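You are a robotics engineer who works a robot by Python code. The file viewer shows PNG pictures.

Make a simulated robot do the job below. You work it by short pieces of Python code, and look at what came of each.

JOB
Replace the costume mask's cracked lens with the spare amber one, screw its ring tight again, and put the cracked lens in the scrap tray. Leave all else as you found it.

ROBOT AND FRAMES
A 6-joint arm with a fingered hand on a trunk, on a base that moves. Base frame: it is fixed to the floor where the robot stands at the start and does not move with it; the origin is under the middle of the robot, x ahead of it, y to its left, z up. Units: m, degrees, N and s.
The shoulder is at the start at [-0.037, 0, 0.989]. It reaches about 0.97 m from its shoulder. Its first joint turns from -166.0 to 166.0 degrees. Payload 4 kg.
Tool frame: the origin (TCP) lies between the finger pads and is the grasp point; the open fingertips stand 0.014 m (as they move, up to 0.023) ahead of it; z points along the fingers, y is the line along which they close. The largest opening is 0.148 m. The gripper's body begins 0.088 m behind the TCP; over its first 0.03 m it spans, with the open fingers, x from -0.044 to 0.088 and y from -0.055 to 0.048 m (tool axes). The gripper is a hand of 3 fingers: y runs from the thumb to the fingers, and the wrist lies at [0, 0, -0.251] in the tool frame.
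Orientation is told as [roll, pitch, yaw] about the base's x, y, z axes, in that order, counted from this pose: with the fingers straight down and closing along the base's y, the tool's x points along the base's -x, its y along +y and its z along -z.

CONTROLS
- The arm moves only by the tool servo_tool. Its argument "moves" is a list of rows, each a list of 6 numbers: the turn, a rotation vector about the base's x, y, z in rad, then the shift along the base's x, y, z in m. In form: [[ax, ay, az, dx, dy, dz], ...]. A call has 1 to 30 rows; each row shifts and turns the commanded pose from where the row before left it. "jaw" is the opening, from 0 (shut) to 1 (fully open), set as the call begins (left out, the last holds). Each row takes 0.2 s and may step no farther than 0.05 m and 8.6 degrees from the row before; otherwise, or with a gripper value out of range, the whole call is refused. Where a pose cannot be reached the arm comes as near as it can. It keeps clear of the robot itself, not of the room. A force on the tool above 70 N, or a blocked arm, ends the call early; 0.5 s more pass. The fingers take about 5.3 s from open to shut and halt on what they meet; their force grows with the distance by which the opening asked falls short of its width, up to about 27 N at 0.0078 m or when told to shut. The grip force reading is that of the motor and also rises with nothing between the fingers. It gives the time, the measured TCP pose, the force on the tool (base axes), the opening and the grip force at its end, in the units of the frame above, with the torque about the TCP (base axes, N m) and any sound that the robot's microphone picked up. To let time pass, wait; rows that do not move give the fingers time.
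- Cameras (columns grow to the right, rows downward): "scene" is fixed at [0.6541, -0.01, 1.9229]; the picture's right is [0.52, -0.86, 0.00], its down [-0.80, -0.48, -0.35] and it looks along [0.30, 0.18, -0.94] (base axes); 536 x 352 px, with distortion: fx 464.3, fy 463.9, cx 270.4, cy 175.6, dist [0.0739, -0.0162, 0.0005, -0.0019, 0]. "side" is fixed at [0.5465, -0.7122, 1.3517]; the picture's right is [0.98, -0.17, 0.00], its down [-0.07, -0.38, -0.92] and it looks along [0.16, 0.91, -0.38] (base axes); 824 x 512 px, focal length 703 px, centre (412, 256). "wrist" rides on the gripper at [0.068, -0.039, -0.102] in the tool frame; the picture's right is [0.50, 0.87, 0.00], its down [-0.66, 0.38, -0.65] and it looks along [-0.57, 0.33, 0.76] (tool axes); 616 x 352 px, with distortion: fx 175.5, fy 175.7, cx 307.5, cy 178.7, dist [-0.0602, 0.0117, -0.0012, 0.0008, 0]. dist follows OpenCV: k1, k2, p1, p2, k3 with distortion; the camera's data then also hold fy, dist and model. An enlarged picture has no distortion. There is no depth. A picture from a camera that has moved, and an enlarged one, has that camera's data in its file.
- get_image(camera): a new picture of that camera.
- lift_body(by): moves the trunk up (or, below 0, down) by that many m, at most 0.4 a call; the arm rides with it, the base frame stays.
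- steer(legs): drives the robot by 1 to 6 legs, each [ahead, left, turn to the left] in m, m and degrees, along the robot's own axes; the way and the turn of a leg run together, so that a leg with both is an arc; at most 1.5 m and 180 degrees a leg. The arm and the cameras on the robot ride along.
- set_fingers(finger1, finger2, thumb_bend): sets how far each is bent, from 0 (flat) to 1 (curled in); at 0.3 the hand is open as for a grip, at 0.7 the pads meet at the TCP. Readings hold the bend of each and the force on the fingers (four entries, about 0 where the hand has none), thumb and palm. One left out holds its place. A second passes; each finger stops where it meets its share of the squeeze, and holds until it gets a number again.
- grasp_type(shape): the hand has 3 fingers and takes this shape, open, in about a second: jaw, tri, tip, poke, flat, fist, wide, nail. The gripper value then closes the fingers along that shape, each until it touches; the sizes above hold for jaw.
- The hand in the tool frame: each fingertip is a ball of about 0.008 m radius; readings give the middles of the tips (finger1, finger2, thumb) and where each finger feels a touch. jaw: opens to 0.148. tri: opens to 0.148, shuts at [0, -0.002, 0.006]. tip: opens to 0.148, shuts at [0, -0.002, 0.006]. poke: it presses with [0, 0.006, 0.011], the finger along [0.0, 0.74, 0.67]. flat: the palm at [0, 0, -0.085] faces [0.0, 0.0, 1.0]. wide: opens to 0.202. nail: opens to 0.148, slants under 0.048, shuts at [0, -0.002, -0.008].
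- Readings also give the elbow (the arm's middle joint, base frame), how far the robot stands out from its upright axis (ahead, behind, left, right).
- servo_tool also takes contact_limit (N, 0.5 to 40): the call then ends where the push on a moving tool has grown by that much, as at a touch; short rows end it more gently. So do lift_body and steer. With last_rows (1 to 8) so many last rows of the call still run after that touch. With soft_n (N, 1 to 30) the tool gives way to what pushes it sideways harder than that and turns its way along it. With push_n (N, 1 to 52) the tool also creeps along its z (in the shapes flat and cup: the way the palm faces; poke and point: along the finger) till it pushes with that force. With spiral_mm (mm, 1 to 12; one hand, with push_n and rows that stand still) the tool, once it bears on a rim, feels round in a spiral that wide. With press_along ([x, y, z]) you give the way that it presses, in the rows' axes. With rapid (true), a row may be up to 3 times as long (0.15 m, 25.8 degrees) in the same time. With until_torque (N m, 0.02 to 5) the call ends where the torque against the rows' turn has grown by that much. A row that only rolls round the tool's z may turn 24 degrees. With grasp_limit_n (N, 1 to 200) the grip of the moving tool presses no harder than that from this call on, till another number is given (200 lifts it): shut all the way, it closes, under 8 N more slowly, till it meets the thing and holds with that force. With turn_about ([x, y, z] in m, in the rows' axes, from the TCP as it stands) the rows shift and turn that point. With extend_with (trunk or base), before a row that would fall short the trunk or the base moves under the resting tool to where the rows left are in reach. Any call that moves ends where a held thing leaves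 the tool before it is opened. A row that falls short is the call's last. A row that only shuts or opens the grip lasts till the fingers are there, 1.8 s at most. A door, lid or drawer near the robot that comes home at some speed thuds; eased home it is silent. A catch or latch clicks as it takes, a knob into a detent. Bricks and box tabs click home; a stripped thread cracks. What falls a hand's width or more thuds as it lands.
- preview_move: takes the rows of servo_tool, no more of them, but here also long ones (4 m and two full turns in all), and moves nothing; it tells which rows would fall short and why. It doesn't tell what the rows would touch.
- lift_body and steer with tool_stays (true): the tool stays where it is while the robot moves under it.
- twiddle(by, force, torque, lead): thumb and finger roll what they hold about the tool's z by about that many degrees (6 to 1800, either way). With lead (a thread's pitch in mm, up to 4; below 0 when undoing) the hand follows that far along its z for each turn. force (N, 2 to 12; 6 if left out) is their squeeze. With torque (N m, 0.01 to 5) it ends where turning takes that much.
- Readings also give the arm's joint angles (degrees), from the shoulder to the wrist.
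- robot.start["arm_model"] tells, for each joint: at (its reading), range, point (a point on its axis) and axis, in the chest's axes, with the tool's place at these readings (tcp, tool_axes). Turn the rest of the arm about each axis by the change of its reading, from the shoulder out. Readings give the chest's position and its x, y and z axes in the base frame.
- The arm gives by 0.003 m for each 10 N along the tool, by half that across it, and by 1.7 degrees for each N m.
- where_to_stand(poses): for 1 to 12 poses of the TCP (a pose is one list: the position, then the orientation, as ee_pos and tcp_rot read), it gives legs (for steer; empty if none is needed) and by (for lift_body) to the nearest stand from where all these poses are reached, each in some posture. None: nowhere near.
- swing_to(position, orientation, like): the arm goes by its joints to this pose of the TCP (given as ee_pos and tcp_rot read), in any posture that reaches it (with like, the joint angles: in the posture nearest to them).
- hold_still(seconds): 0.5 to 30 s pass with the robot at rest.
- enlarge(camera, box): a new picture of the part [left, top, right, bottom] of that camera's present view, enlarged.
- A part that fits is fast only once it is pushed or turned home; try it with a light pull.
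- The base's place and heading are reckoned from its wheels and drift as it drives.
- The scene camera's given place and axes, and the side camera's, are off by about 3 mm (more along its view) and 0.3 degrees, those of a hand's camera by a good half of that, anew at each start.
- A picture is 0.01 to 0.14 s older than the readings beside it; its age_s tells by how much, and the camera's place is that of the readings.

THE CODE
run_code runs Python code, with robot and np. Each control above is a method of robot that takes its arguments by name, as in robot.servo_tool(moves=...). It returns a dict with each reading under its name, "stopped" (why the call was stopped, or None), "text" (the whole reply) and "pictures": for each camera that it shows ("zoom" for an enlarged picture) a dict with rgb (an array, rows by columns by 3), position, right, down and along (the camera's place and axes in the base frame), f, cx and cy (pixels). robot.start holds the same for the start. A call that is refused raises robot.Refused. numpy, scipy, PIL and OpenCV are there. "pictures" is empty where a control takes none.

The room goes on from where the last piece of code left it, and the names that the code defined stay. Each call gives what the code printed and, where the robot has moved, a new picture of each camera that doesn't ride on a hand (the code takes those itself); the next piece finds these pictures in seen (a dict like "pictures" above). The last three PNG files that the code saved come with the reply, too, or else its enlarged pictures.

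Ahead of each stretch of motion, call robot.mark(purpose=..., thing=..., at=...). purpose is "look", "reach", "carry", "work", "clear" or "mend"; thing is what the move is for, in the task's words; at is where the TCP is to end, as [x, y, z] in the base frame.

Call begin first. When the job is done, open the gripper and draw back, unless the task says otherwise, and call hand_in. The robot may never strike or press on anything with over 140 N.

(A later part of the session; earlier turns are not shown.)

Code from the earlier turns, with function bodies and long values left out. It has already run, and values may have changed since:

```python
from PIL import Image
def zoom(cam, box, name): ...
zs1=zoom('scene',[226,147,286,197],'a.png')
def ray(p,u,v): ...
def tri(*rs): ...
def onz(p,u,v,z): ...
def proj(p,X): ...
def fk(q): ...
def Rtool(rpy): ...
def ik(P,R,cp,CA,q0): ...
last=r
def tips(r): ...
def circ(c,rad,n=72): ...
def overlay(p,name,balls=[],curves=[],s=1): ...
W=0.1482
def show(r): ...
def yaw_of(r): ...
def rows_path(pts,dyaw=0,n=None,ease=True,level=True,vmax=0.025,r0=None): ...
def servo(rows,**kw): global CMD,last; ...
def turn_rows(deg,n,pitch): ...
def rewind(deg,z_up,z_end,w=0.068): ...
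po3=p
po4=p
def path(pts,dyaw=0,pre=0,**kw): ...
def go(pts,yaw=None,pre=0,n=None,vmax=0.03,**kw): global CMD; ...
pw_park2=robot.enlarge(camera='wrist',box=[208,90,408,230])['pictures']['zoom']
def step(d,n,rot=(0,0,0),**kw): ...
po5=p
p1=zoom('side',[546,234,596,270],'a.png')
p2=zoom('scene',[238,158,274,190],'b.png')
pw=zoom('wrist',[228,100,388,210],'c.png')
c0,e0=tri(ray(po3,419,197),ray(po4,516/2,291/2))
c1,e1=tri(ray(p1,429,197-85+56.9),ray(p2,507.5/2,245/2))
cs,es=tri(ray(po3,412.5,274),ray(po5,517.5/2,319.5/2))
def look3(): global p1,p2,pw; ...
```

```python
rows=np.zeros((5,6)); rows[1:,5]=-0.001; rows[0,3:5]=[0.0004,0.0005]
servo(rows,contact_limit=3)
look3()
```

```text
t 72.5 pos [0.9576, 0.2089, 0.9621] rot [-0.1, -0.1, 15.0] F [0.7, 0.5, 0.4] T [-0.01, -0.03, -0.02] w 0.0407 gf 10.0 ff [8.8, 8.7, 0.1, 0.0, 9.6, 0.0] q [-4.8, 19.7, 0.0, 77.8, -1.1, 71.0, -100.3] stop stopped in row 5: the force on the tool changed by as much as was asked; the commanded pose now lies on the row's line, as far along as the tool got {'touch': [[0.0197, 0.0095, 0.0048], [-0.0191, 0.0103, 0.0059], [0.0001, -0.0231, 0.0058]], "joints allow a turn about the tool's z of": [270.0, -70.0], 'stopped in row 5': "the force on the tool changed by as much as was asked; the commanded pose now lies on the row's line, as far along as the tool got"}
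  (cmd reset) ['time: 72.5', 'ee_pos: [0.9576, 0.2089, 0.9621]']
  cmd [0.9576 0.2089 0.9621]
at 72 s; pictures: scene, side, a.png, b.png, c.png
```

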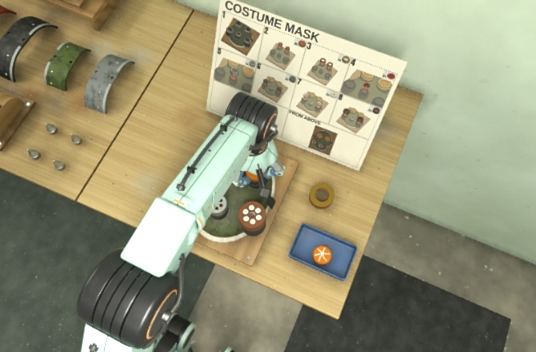

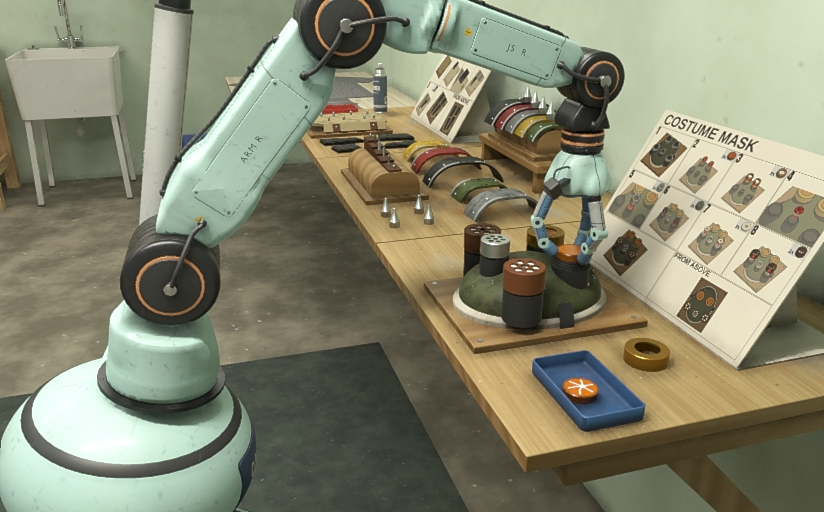

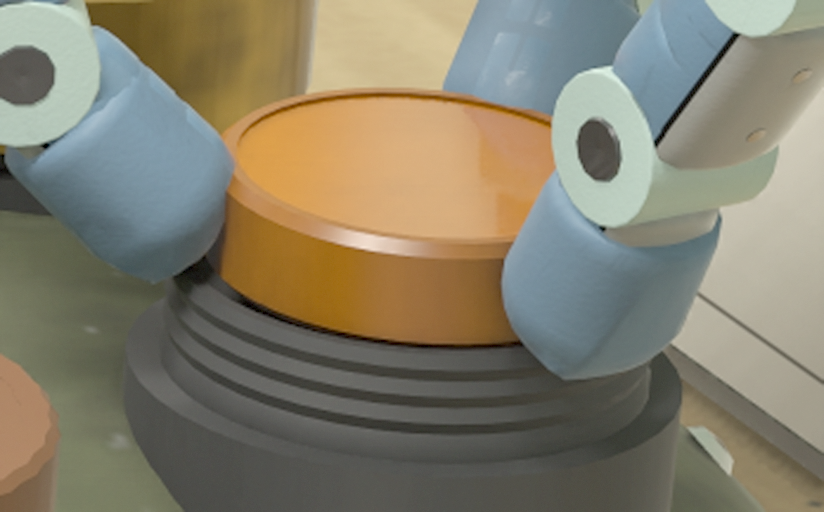

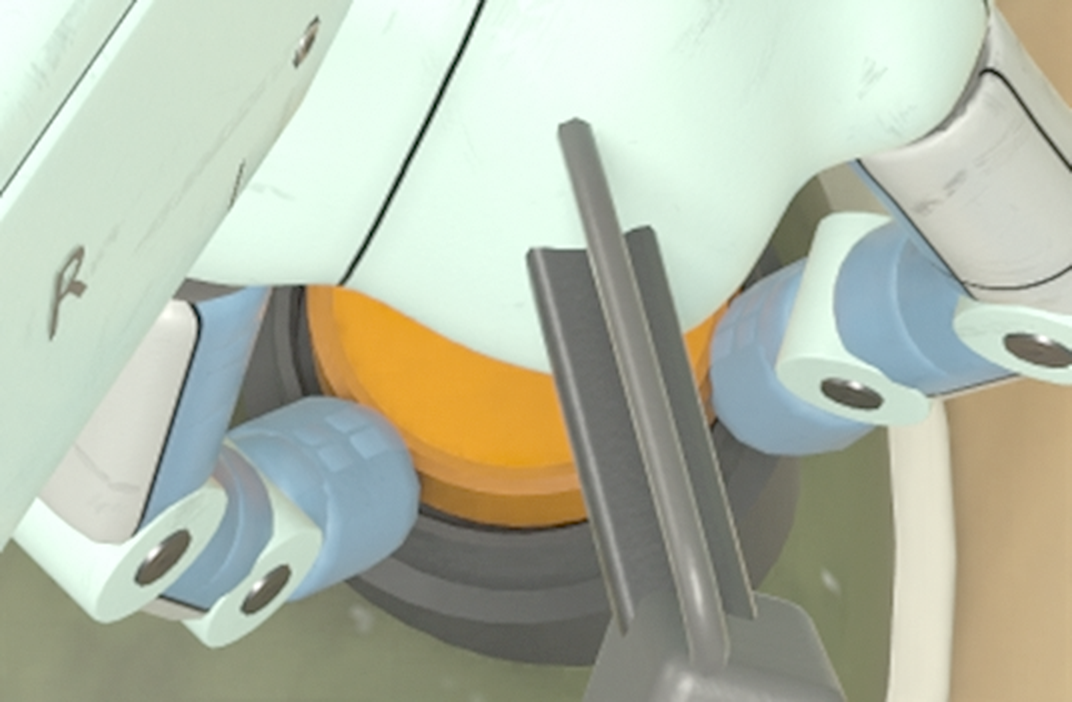

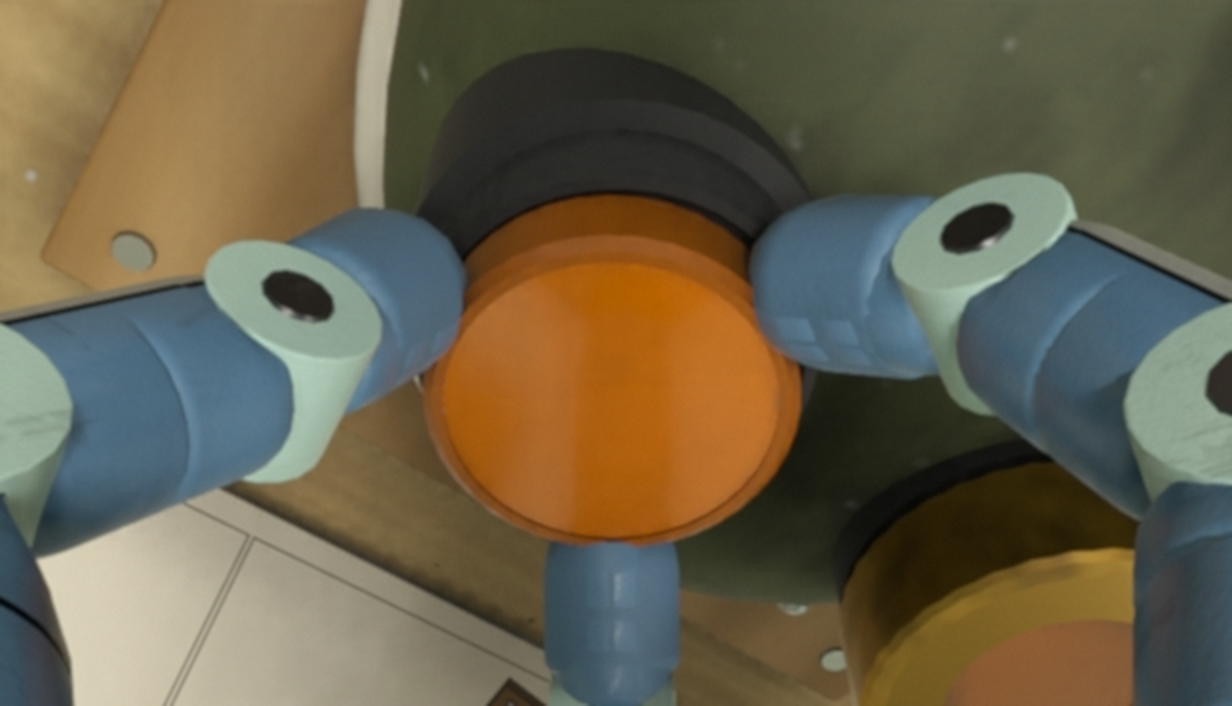

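```python
step([0.0002,0.0012,0.0],2,contact_limit=4)
look3()
```

```text
t 73.2 pos [0.9577, 0.2095, 0.9627] rot [-0.1, 0.0, 15.0] F [0.9, -0.3, 0.3] T [-0.01, -0.03, 0.06] w 0.0407 gf 9.8 ff [7.8, 7.5, 0.1, 0.0, 9.0, 0.1] q [-5.1, 19.8, 0.0, 77.6, -1.2, 71.1, -100.0] stop None {'touch': [[0.0186, 0.0096, 0.0051], [-0.0191, 0.0087, 0.0047], [0.0008, -0.0216, 0.0057]], "joints allow a turn about the tool's z of": [270.0, -70.0]}
  cmd [0.9578 0.2101 0.9621]
at 73 s; pictures: scene, side, a.png, b.png, c.png
```

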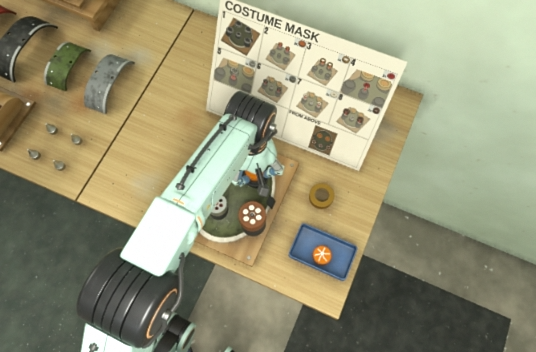

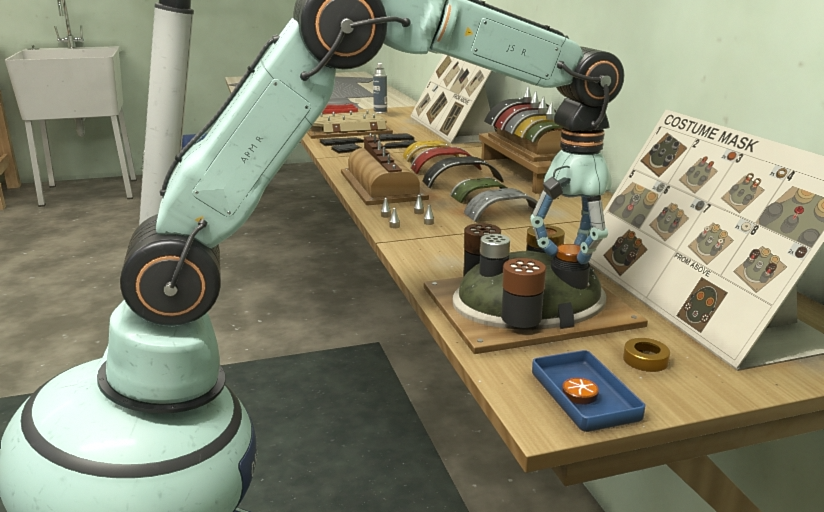

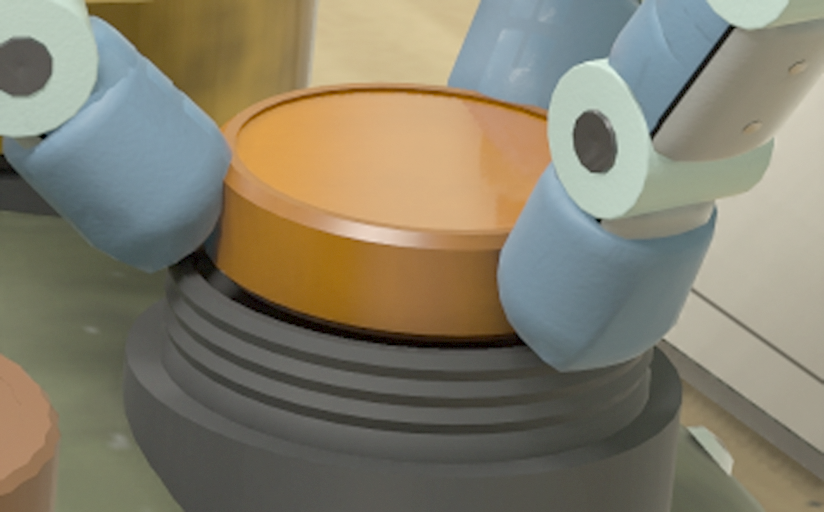

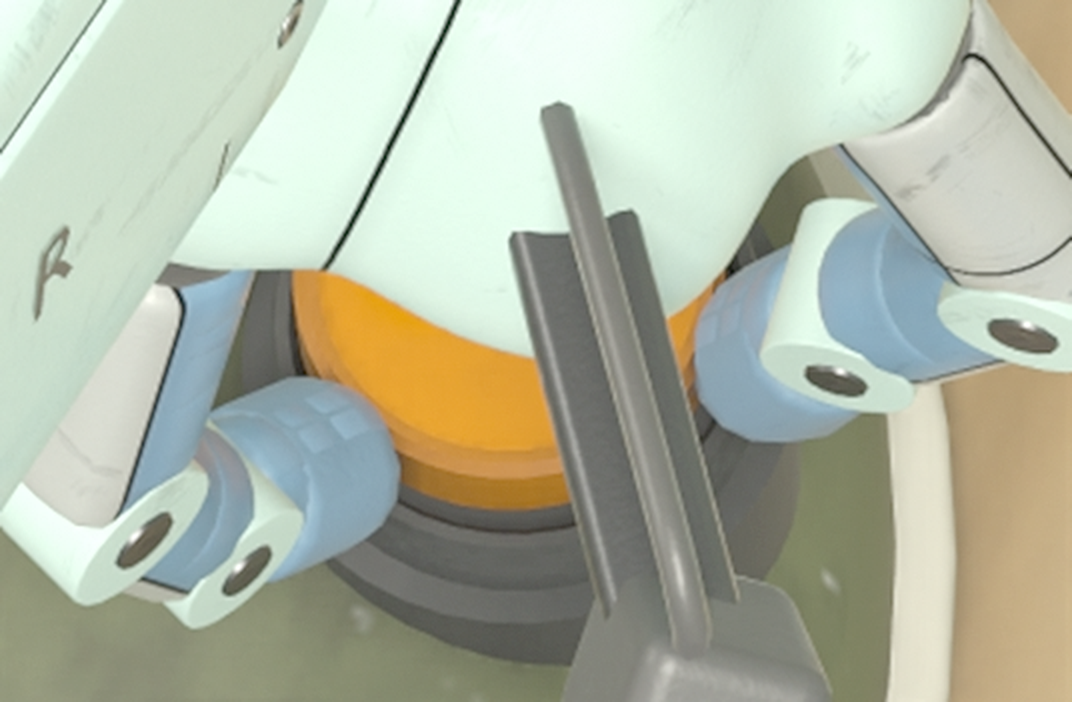

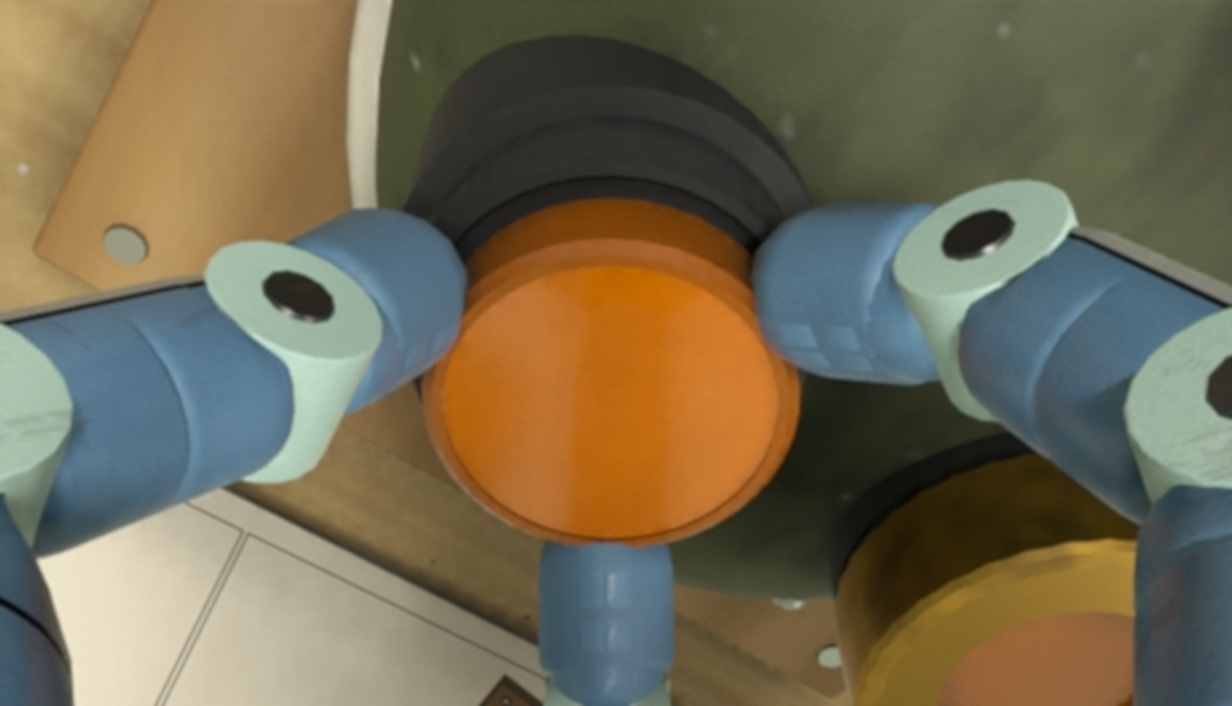

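```python
rows=np.zeros((4,6)); rows[0,3:]=[-0.0002,-0.0004,-0.0003]; rows[1,3:]=[-0.0001,-0.0002,-0.0005]; rows[2,3:]=[0,-0.0001,-0.0006]; rows[3,3:]=[0,0,-0.0006]
servo(rows,contact_limit=5)
look3()
```

```text
t 74.2 pos [0.9565, 0.2077, 0.9607] rot [-0.1, -0.1, 15.0] F [2.1, 0.7, 2.4] T [0.04, -0.08, -0.01] w 0.0407 gf 9.4 ff [7.6, 10.7, 0.0, 0.0, 8.9, 0.1] q [-4.9, 19.7, 0.0, 78.1, -1.1, 70.7, -100.2] stop None {'touch': [[0.0187, 0.0089, 0.0052], [-0.0209, 0.0096, 0.0082], [0.0005, -0.0222, 0.0065]], "joints allow a turn about the tool's z of": [270.0, -70.0]}
  cmd [0.9575 0.2094 0.9601]
at 74 s; pictures: scene, side, a.png, b.png, c.png
```

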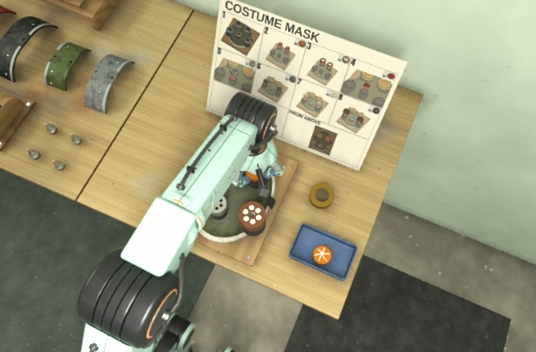

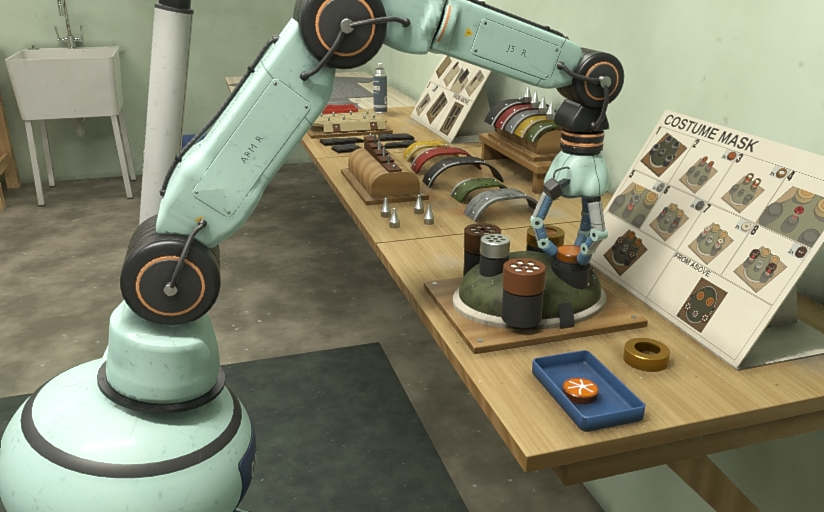

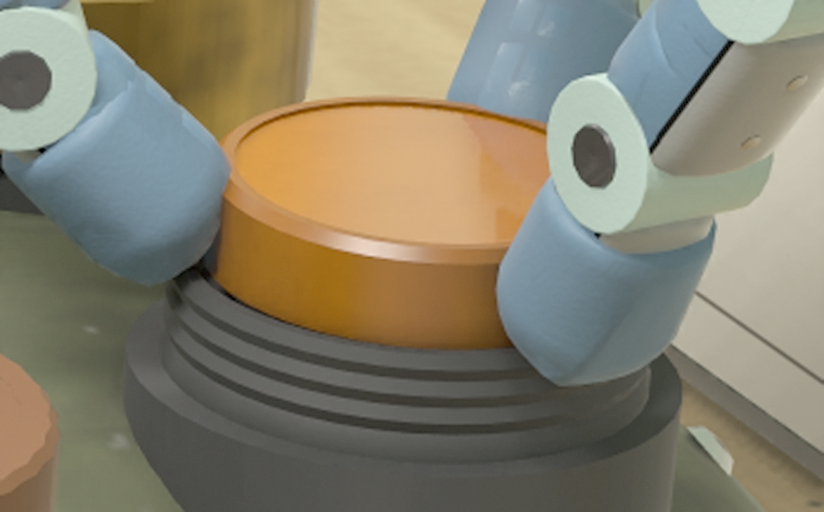

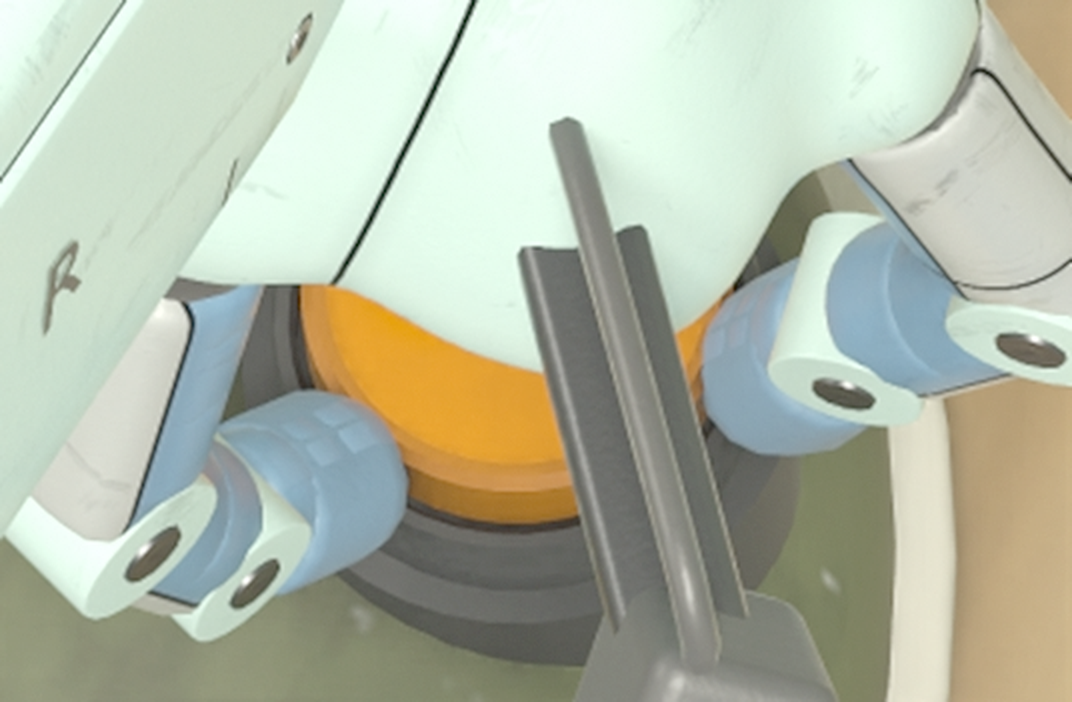

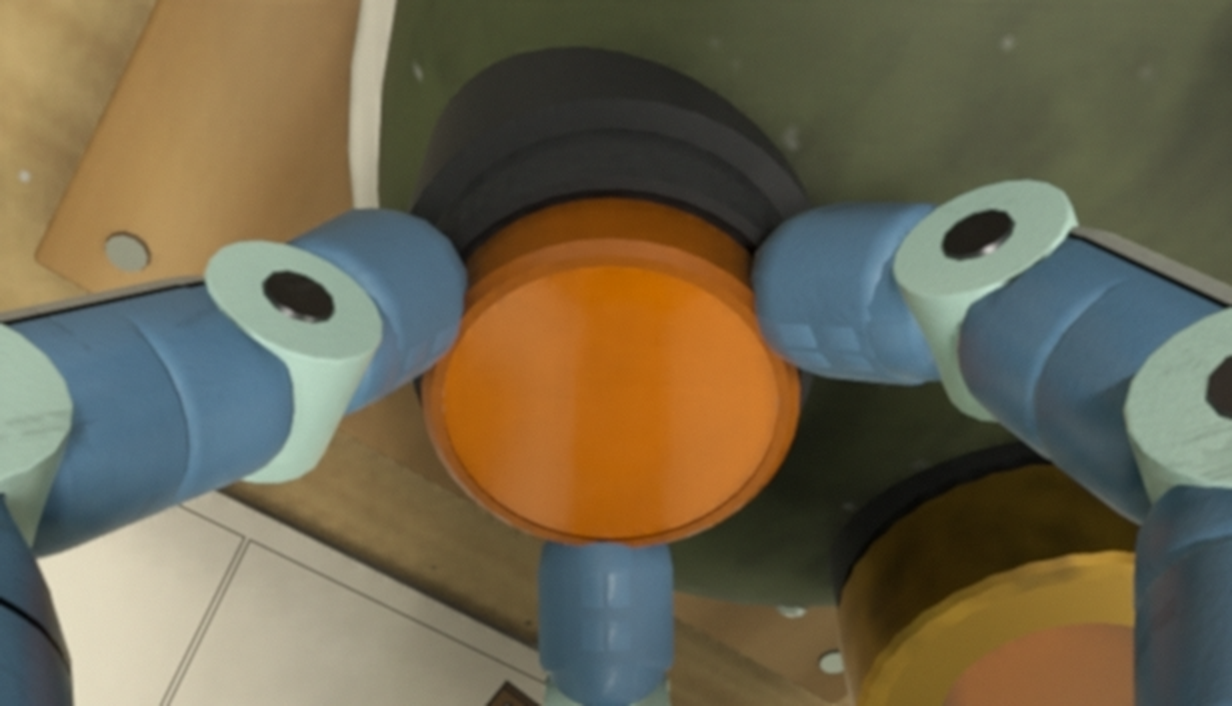

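```python
step([0.0001,0,-0.0008],1)
robot.mark(purpose="clear",thing="spare amber lens",at=[0.9575,0.2085,0.99])
servo(np.zeros((2,6)),jaw=0.054/W)
look3()
```

```text
t 74.5 pos [0.9564, 0.2077, 0.9608] rot [0.0, -0.1, 15.0] F [1.2, 2.2, 1.2] T [0.06, -0.05, 0.0] w 0.0407 gf 10.6 ff [7.5, 10.3, 0.0, 0.0, 8.9, 0.0] q [-4.8, 19.7, 0.0, 78.2, -1.0, 70.6, -100.2] stop None {'touch': [[0.0189, 0.01, 0.0053], [-0.0215, 0.0094, 0.0073], [0.0012, -0.0224, 0.0059]], "joints allow a turn about the tool's z of": [270.0, -70.0]}
  cmd [0.9576 0.2094 0.9593]
t 75.7 pos [0.9571, 0.2081, 0.9592] rot [-0.1, 0.1, 15.0] F [-0.1, -0.8, 0.3] T [0.0, 0.04, -0.01] w 0.0543 gf 0.0 ff [0.0, 0.1, 0.0, 0.0, 0.0, 0.1] q [-4.8, 19.7, 0.0, 78.3, -1.1, 70.5, -100.2] stop None {'mean force': [0.55, 0.39, 0.74], "joints allow a turn about the tool's z of": [270.0, -70.0]}
  cmd [0.9576 0.2094 0.9593]
at 76 s; pictures: scene, side, a.png, b.png, c.png
```

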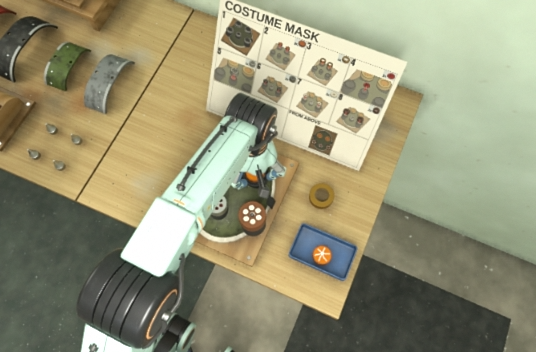

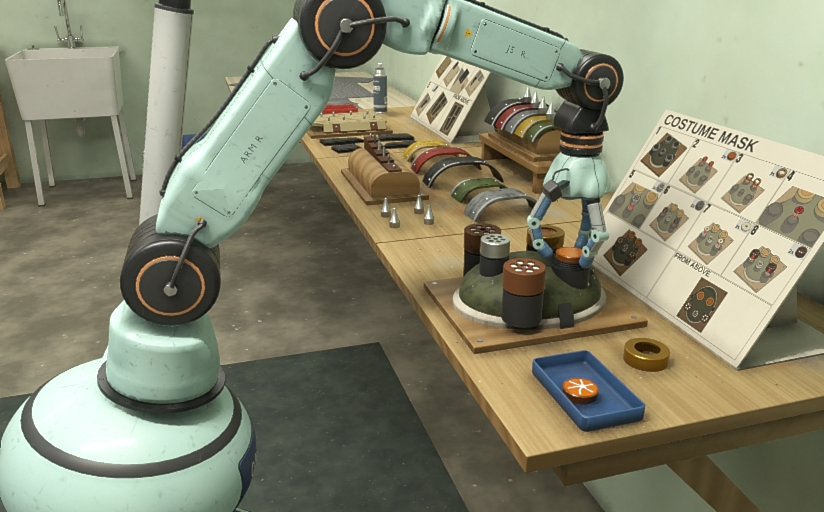

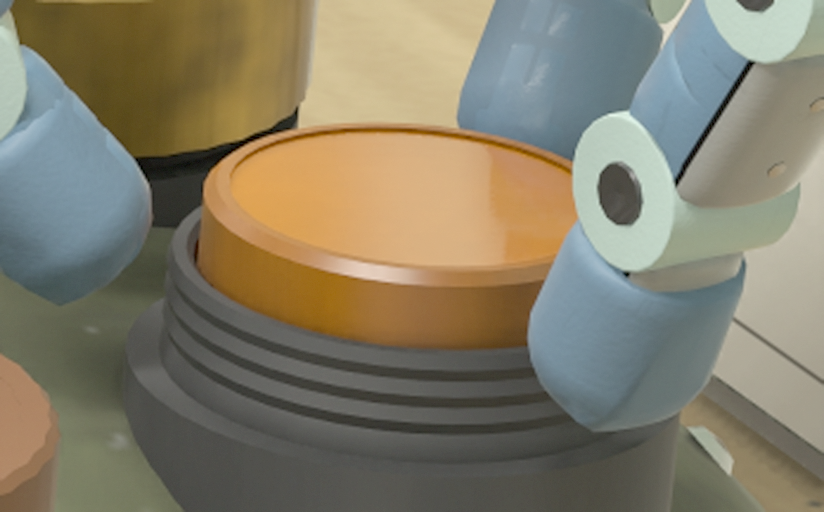

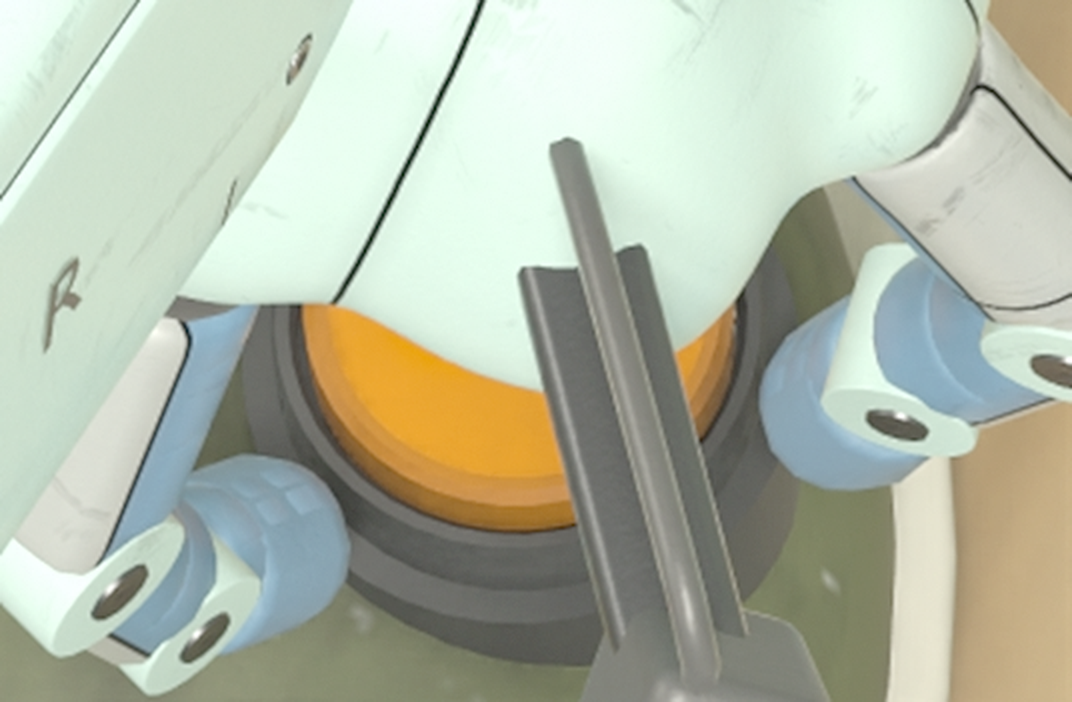

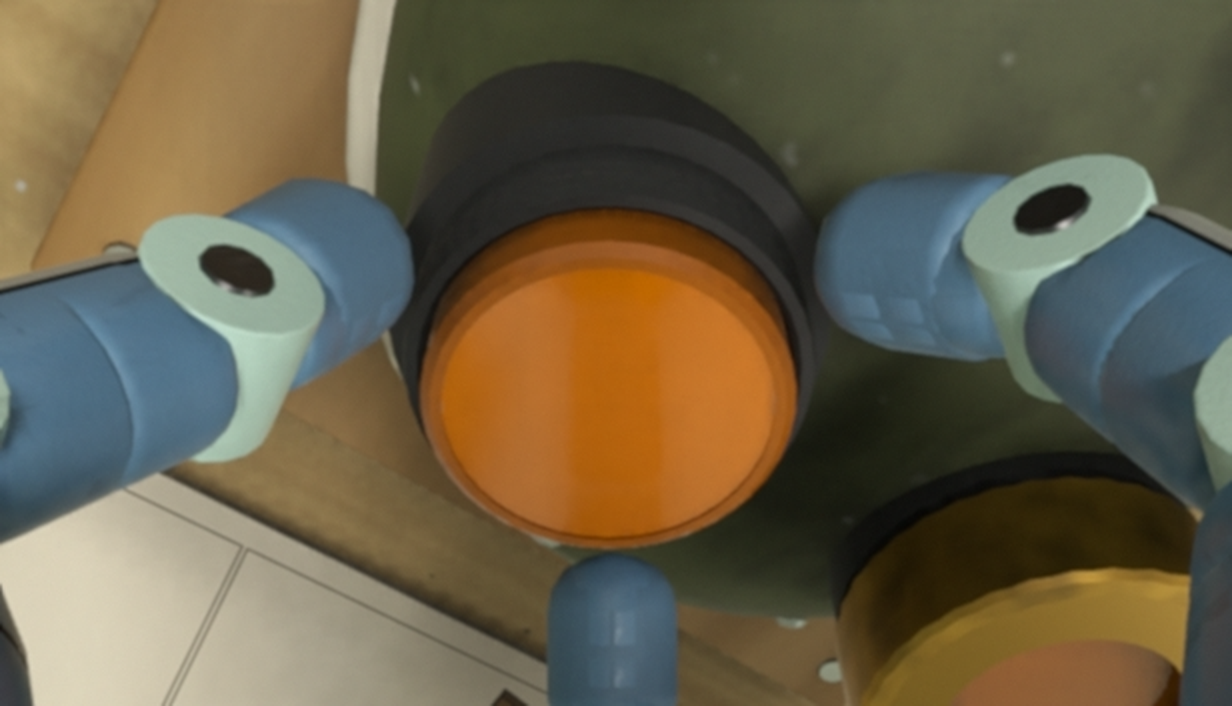

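```python
robot.mark(purpose="reach",thing="ring",at=[1.014,0.0595,0.868])
go([[0.9573,0.2085,1.0],[1.014,0.0598,0.995],[1.014,0.0598,0.888]],yaw=55,jaw=0.072/W,grasp_limit_n=200)
pw=zoom('wrist',[208,90,408,230],'c.png'); overlay(pw,'c.png',s=2)
overlay(pw_park2,'b.png',s=2)
p=zoom('scene',[226,147,286,197],'a.png')
```

```text
t 79.1 pos [1.013, 0.0601, 0.8855] rot [0.0, -0.1, 54.9] F [0.3, 0.3, 0.3] T [0.01, 0.0, 0.01] w 0.0715 gf 0.0 ff [0.0, 0.0, 0.0, 0.0, 0.0, 0.1] q [10.4, 34.1, 0.0, 65.4, 2.3, 69.1, -156.3] stop None {"joints allow a turn about the tool's z of": [320.0, -10.0]}
  cmd [1.014  0.0598 0.888 ]
c.png (353, 616, 3) {'position': array([ 1.008 , -0.0173,  0.9892]), 'right': array([-0.9963,  0.0857, -0.0008]), 'down': array([0.0641, 0.7527, 0.6553]), 'along': array([ 0.0568,  0.6528, -0.7555]), 'f': 430.0, 'cx': 307.0, 'cy': 223.8, 'age_s': 0.1}
a.png (351, 536, 3) {'position': array([ 0.6541, -0.01  ,  1.9229]), 'right': array([ 0.517, -0.856,  0.   ]), 'down': array([-0.8031, -0.485 , -0.3462]), 'along': array([ 0.2963,  0.1789, -0.9382]), 'f': 3258.4, 'cx': 368.8, 'cy': 200.6, 'age_s': 0.085}
at 79 s; pictures: scene, side, c.png, b.png, a.png
```

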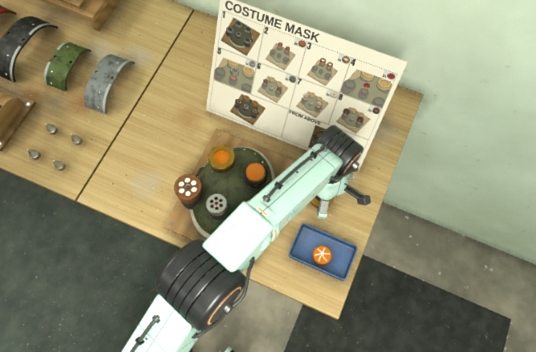

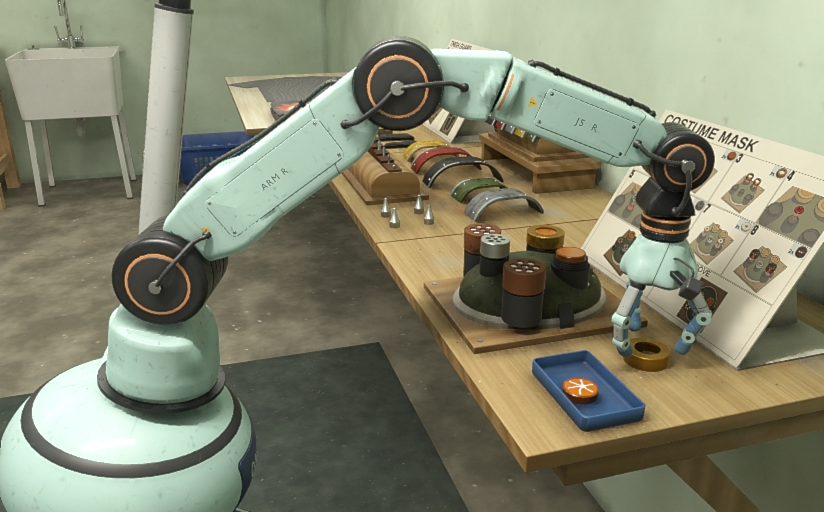

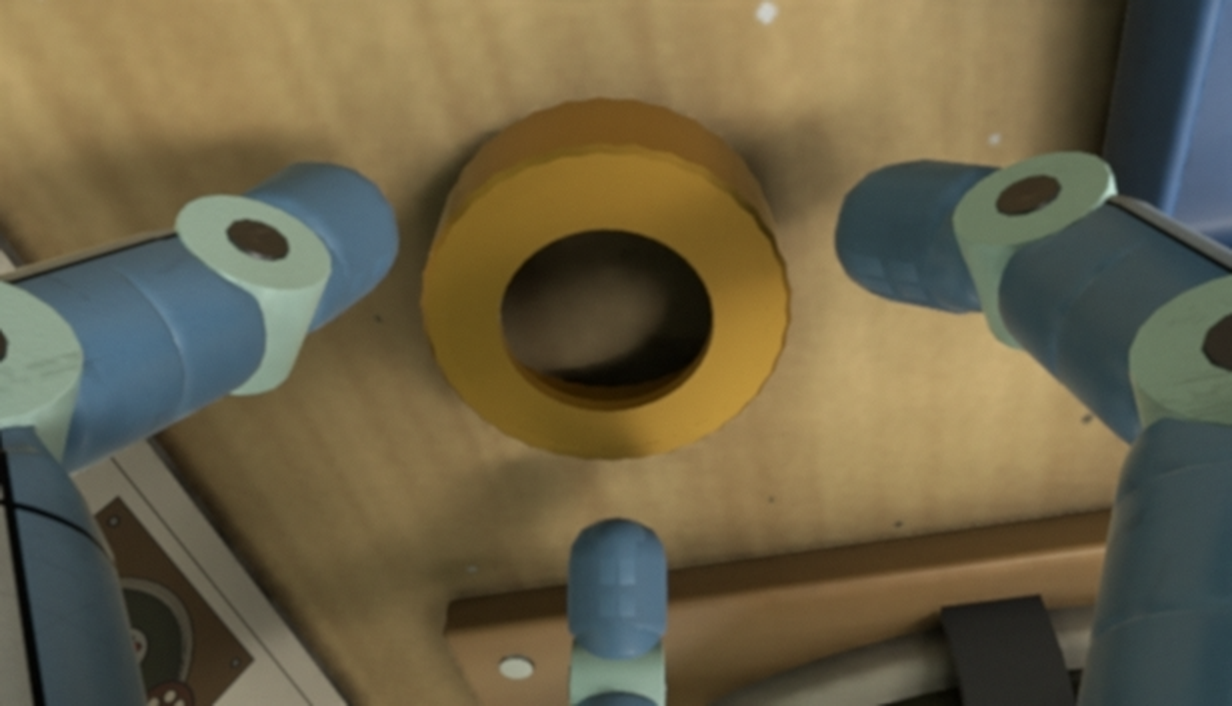

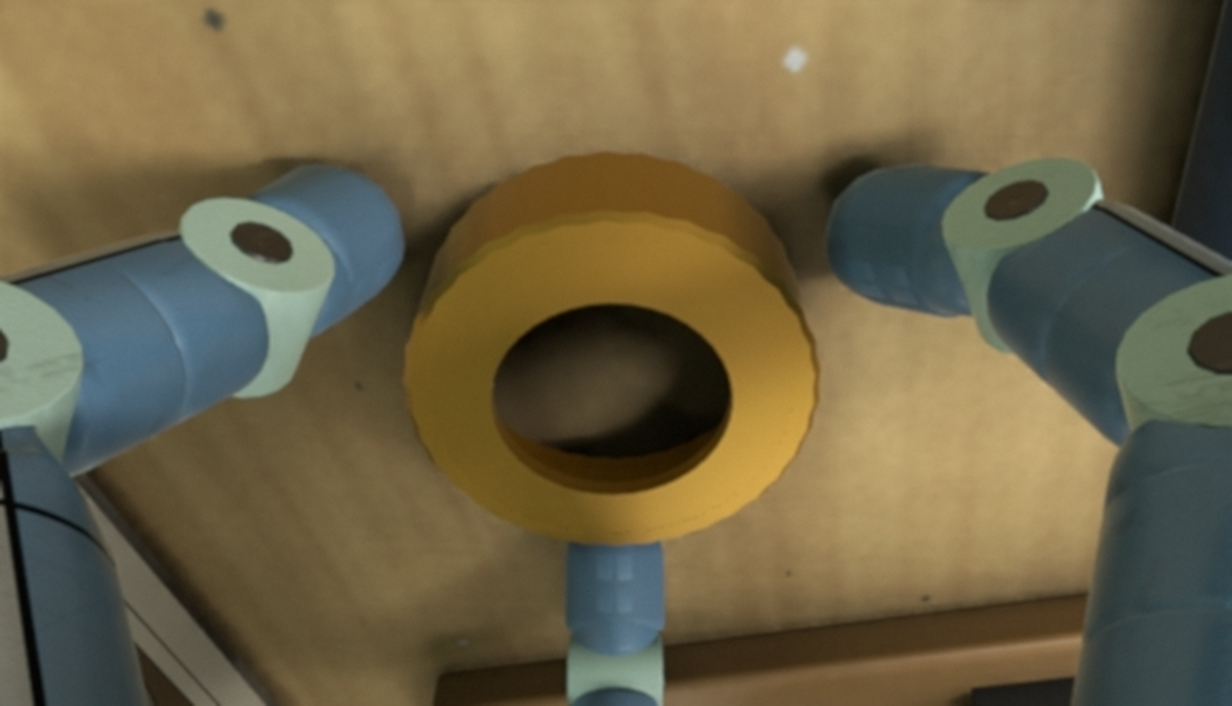

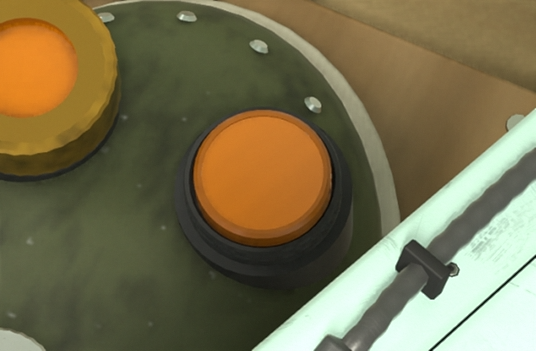

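```python
step([0.001,-0.0005,-0.018],4,contact_limit=4)
servo(np.zeros((5,6)),jaw=0.045/W)
ring_grip=last
robot.mark(purpose="carry",thing="ring",at=[0.9577,0.2085,0.962])
if 0.052<last['width']<0.06:
    go([[1.014,0.0598,1.0],[0.9570,0.2087,1.005],[0.9570,0.2087,0.981]],yaw=79)
p1=zoom('side',[525,210,625,290],'a.png')
p2=zoom('scene',[226,147,286,197],'b.png'); overlay(p2,'b.png',s=2)
pw=zoom('wrist',[208,90,408,230],'c.png'); overlay(pw,'c.png',s=2)
```

```text
t 80.3 pos [1.0126, 0.0583, 0.8695] rot [0.0, -0.1, 54.9] F [0.7, -0.4, -0.2] T [0.04, 0.0, -0.02] w 0.0715 gf 0.0 ff [0.1, 0.0, 0.0, 0.1, 0.0, 0.0] q [10.4, 35.0, 0.0, 66.6, 2.4, 67.0, -156.4] stop None {"joints allow a turn about the tool's z of": [320.0, -10.0]}
  cmd [1.015  0.0593 0.87  ]
t 81.9 pos [1.0125, 0.0583, 0.8695] rot [0.0, -0.1, 54.9] F [-0.5, 0.0, 0.5] T [-0.02, -0.01, 0.03] w 0.0544 gf 26.8 ff [23.2, 23.9, 0.0, 0.0, 24.3, 0.1] q [10.4, 35.0, 0.0, 66.6, 2.4, 66.9, -156.4] stop None {'mean force': [0.01, 0.07, 0.04], 'touch': [[0.0251, 0.0146, 0.0047], [-0.0259, 0.0152, 0.0046], [0.0, -0.0278, 0.005]], "joints allow a turn about the tool's z of": [320.0, -10.0]}
  cmd [1.015  0.0593 0.87  ]
t 85.3 pos [0.958, 0.2088, 0.9822] rot [0.0, 0.0, 79.3] F [0.2, 0.1, -0.2] T [-0.01, 0.04, -0.01] w 0.0546 gf 27.4 ff [23.6, 23.2, 0.0, 0.0, 24.0, 0.0] q [-4.9, 19.1, 0.0, 75.6, -1.1, 73.9, -164.5] stop None {'touch': [[0.0246, 0.0151, 0.005], [-0.0264, 0.0144, 0.0043], [0.0001, -0.0279, 0.0052]], "joints allow a turn about the tool's z of": [330.0, 0.0]}
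  cmd [0.957  0.2087 0.981 ]
a.png (512, 824, 3) {'position': array([ 0.5465, -0.7122,  1.3517]), 'right': array([ 0.9847, -0.174 ,  0.    ]), 'down': array([-0.0667, -0.3775, -0.9236]), 'along': array([ 0.1607,  0.9095, -0.3834]), 'f': 4501.5, 'cx': -631.2, 'cy': 294.4, 'age_s': 0.093}
b.png (351, 536, 3) {'position': array([ 0.6541, -0.01  ,  1.9229]), 'right': array([ 0.517, -0.856,  0.   ]), 'down': array([-0.8031, -0.485 , -0.3462]), 'along': array([ 0.2963,  0.1789, -0.9382]), 'f': 3258.4, 'cx': 368.8, 'cy': 200.6, 'age_s': 0.11}
c.png (353, 616, 3) {'position': array([0.9843, 0.135 , 1.0842]), 'right': array([-0.9438, -0.3305,  0.0011]), 'down': array([-0.2493,  0.7139,  0.6543]), 'along': array([-0.2171,  0.6172, -0.7562]), 'f': 430.0, 'cx': 307.0, 'cy': 223.8, 'age_s': 0.091}
at 85 s; pictures: scene, side, a.png, b.png, c.png
```

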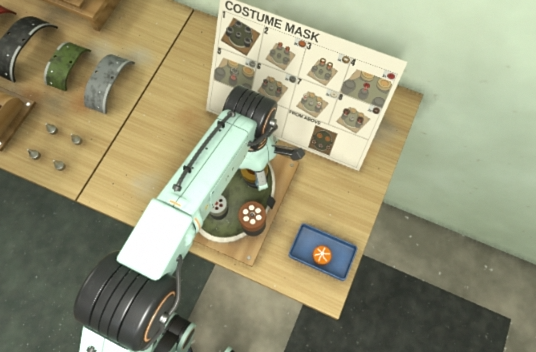

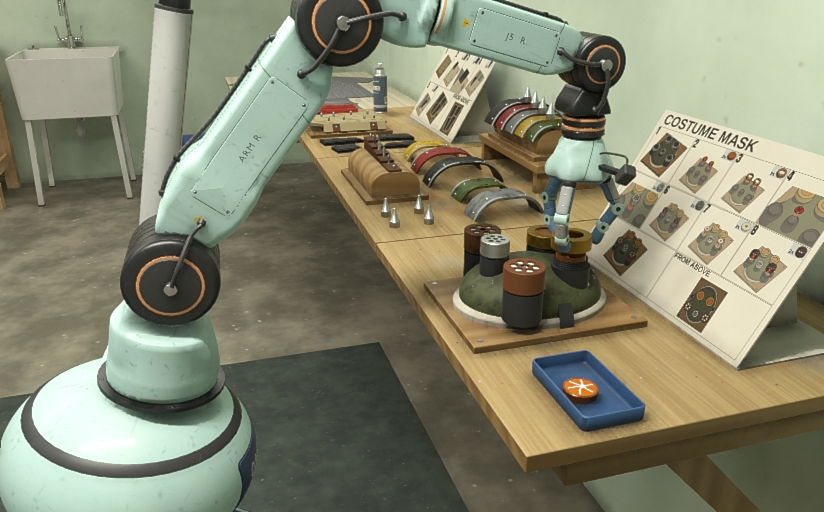

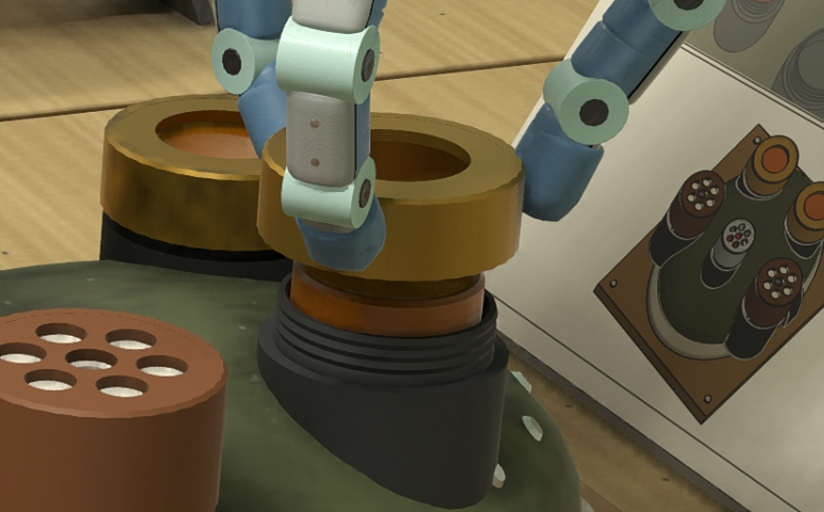

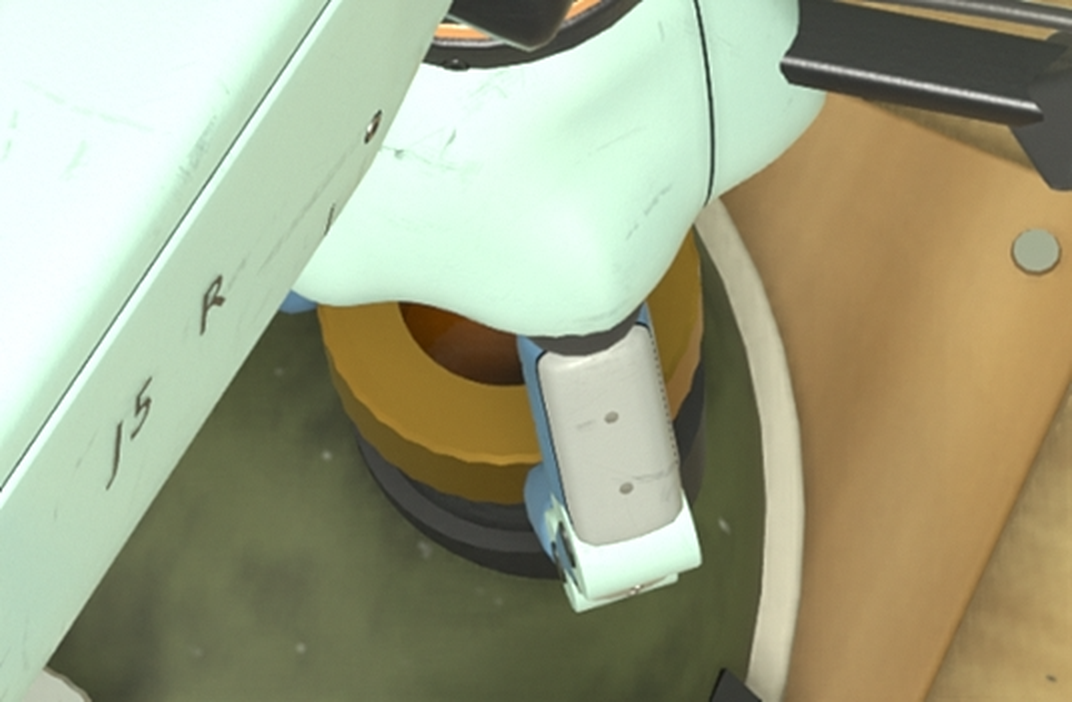

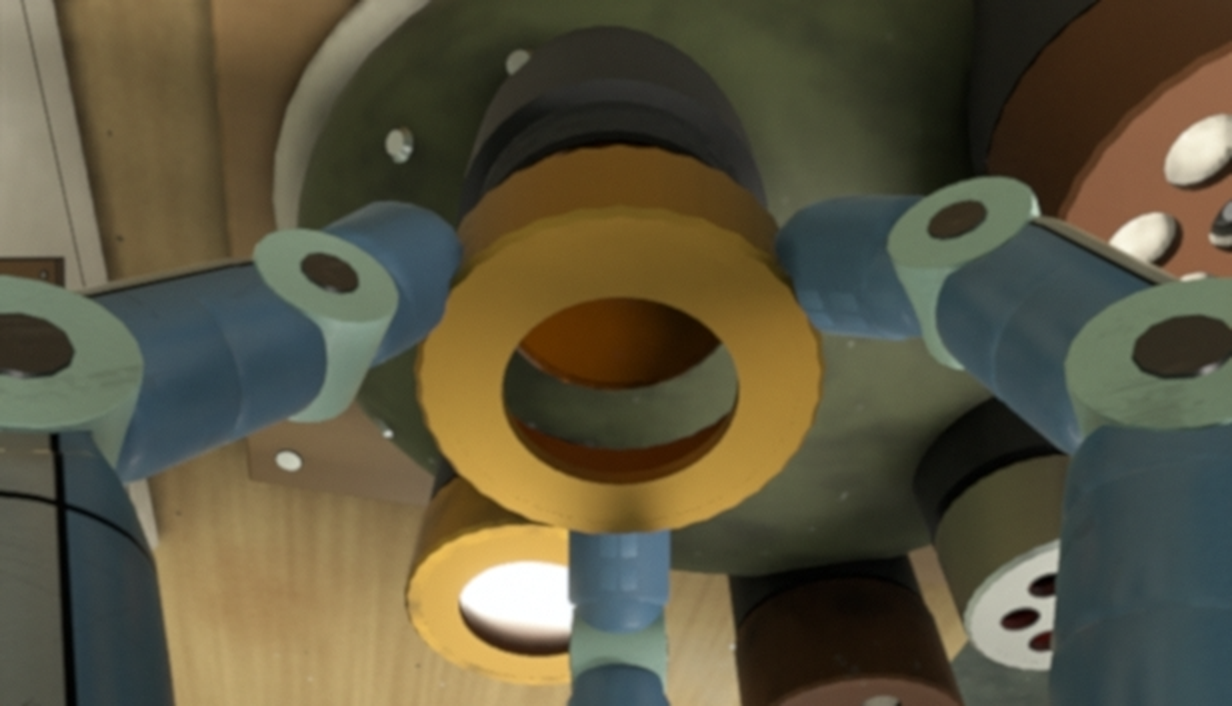

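```python
c0,e0=tri(ray(p1,391.5,254.5),ray(zs1,261.5,167))
c1,e1=tri(ray(p1,395,157),ray(p2,255,140))
print(c0,e0,c1,e1,c1-c0)
```

```text
[0.9522 0.2093 0.9557] [0.0005328536155360607, 0.0005328536155360744] [0.9513 0.2103 0.9799] [0.00047449884314892065, 0.0004744988431485503] [-0.0009  0.001   0.0241]
at 85 s; pictures: none, as the robot has not moved
```

```python
def look_ring():
    global p1,p2,pw
    p1=robot.enlarge(camera='side',box=[525,210,625,290])['pictures']['zoom']; overlay(p1,'a.png')
    p2=robot.enlarge(camera='scene',box=[226,147,286,197])['pictures']['zoom']; overlay(p2,'b.png',s=2)
    pw=robot.enlarge(camera='wrist',box=[208,90,408,230])['pictures']['zoom']; overlay(pw,'c.png')
step([0.001,-0.0005,-0.014],4,contact_limit=3)
look_ring()
```

```text
t 86.5 pos [0.959, 0.2087, 0.9669] rot [0.0, 0.0, 79.2] F [0.6, -0.2, -0.8] T [0.02, 0.01, 0.02] w 0.0546 gf 27.2 ff [23.7, 23.3, 0.0, 0.0, 24.0, 0.1] q [-4.9, 19.7, 0.0, 77.0, -1.1, 71.8, -164.5] stop None {'touch': [[0.0247, 0.0144, 0.0053], [-0.0261, 0.0151, 0.0046], [0.0006, -0.0275, 0.0049]], "joints allow a turn about the tool's z of": [330.0, 0.0]}
  cmd [0.958  0.2082 0.967 ]
at 86 s; pictures: scene, side, a.png, b.png, c.png
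```

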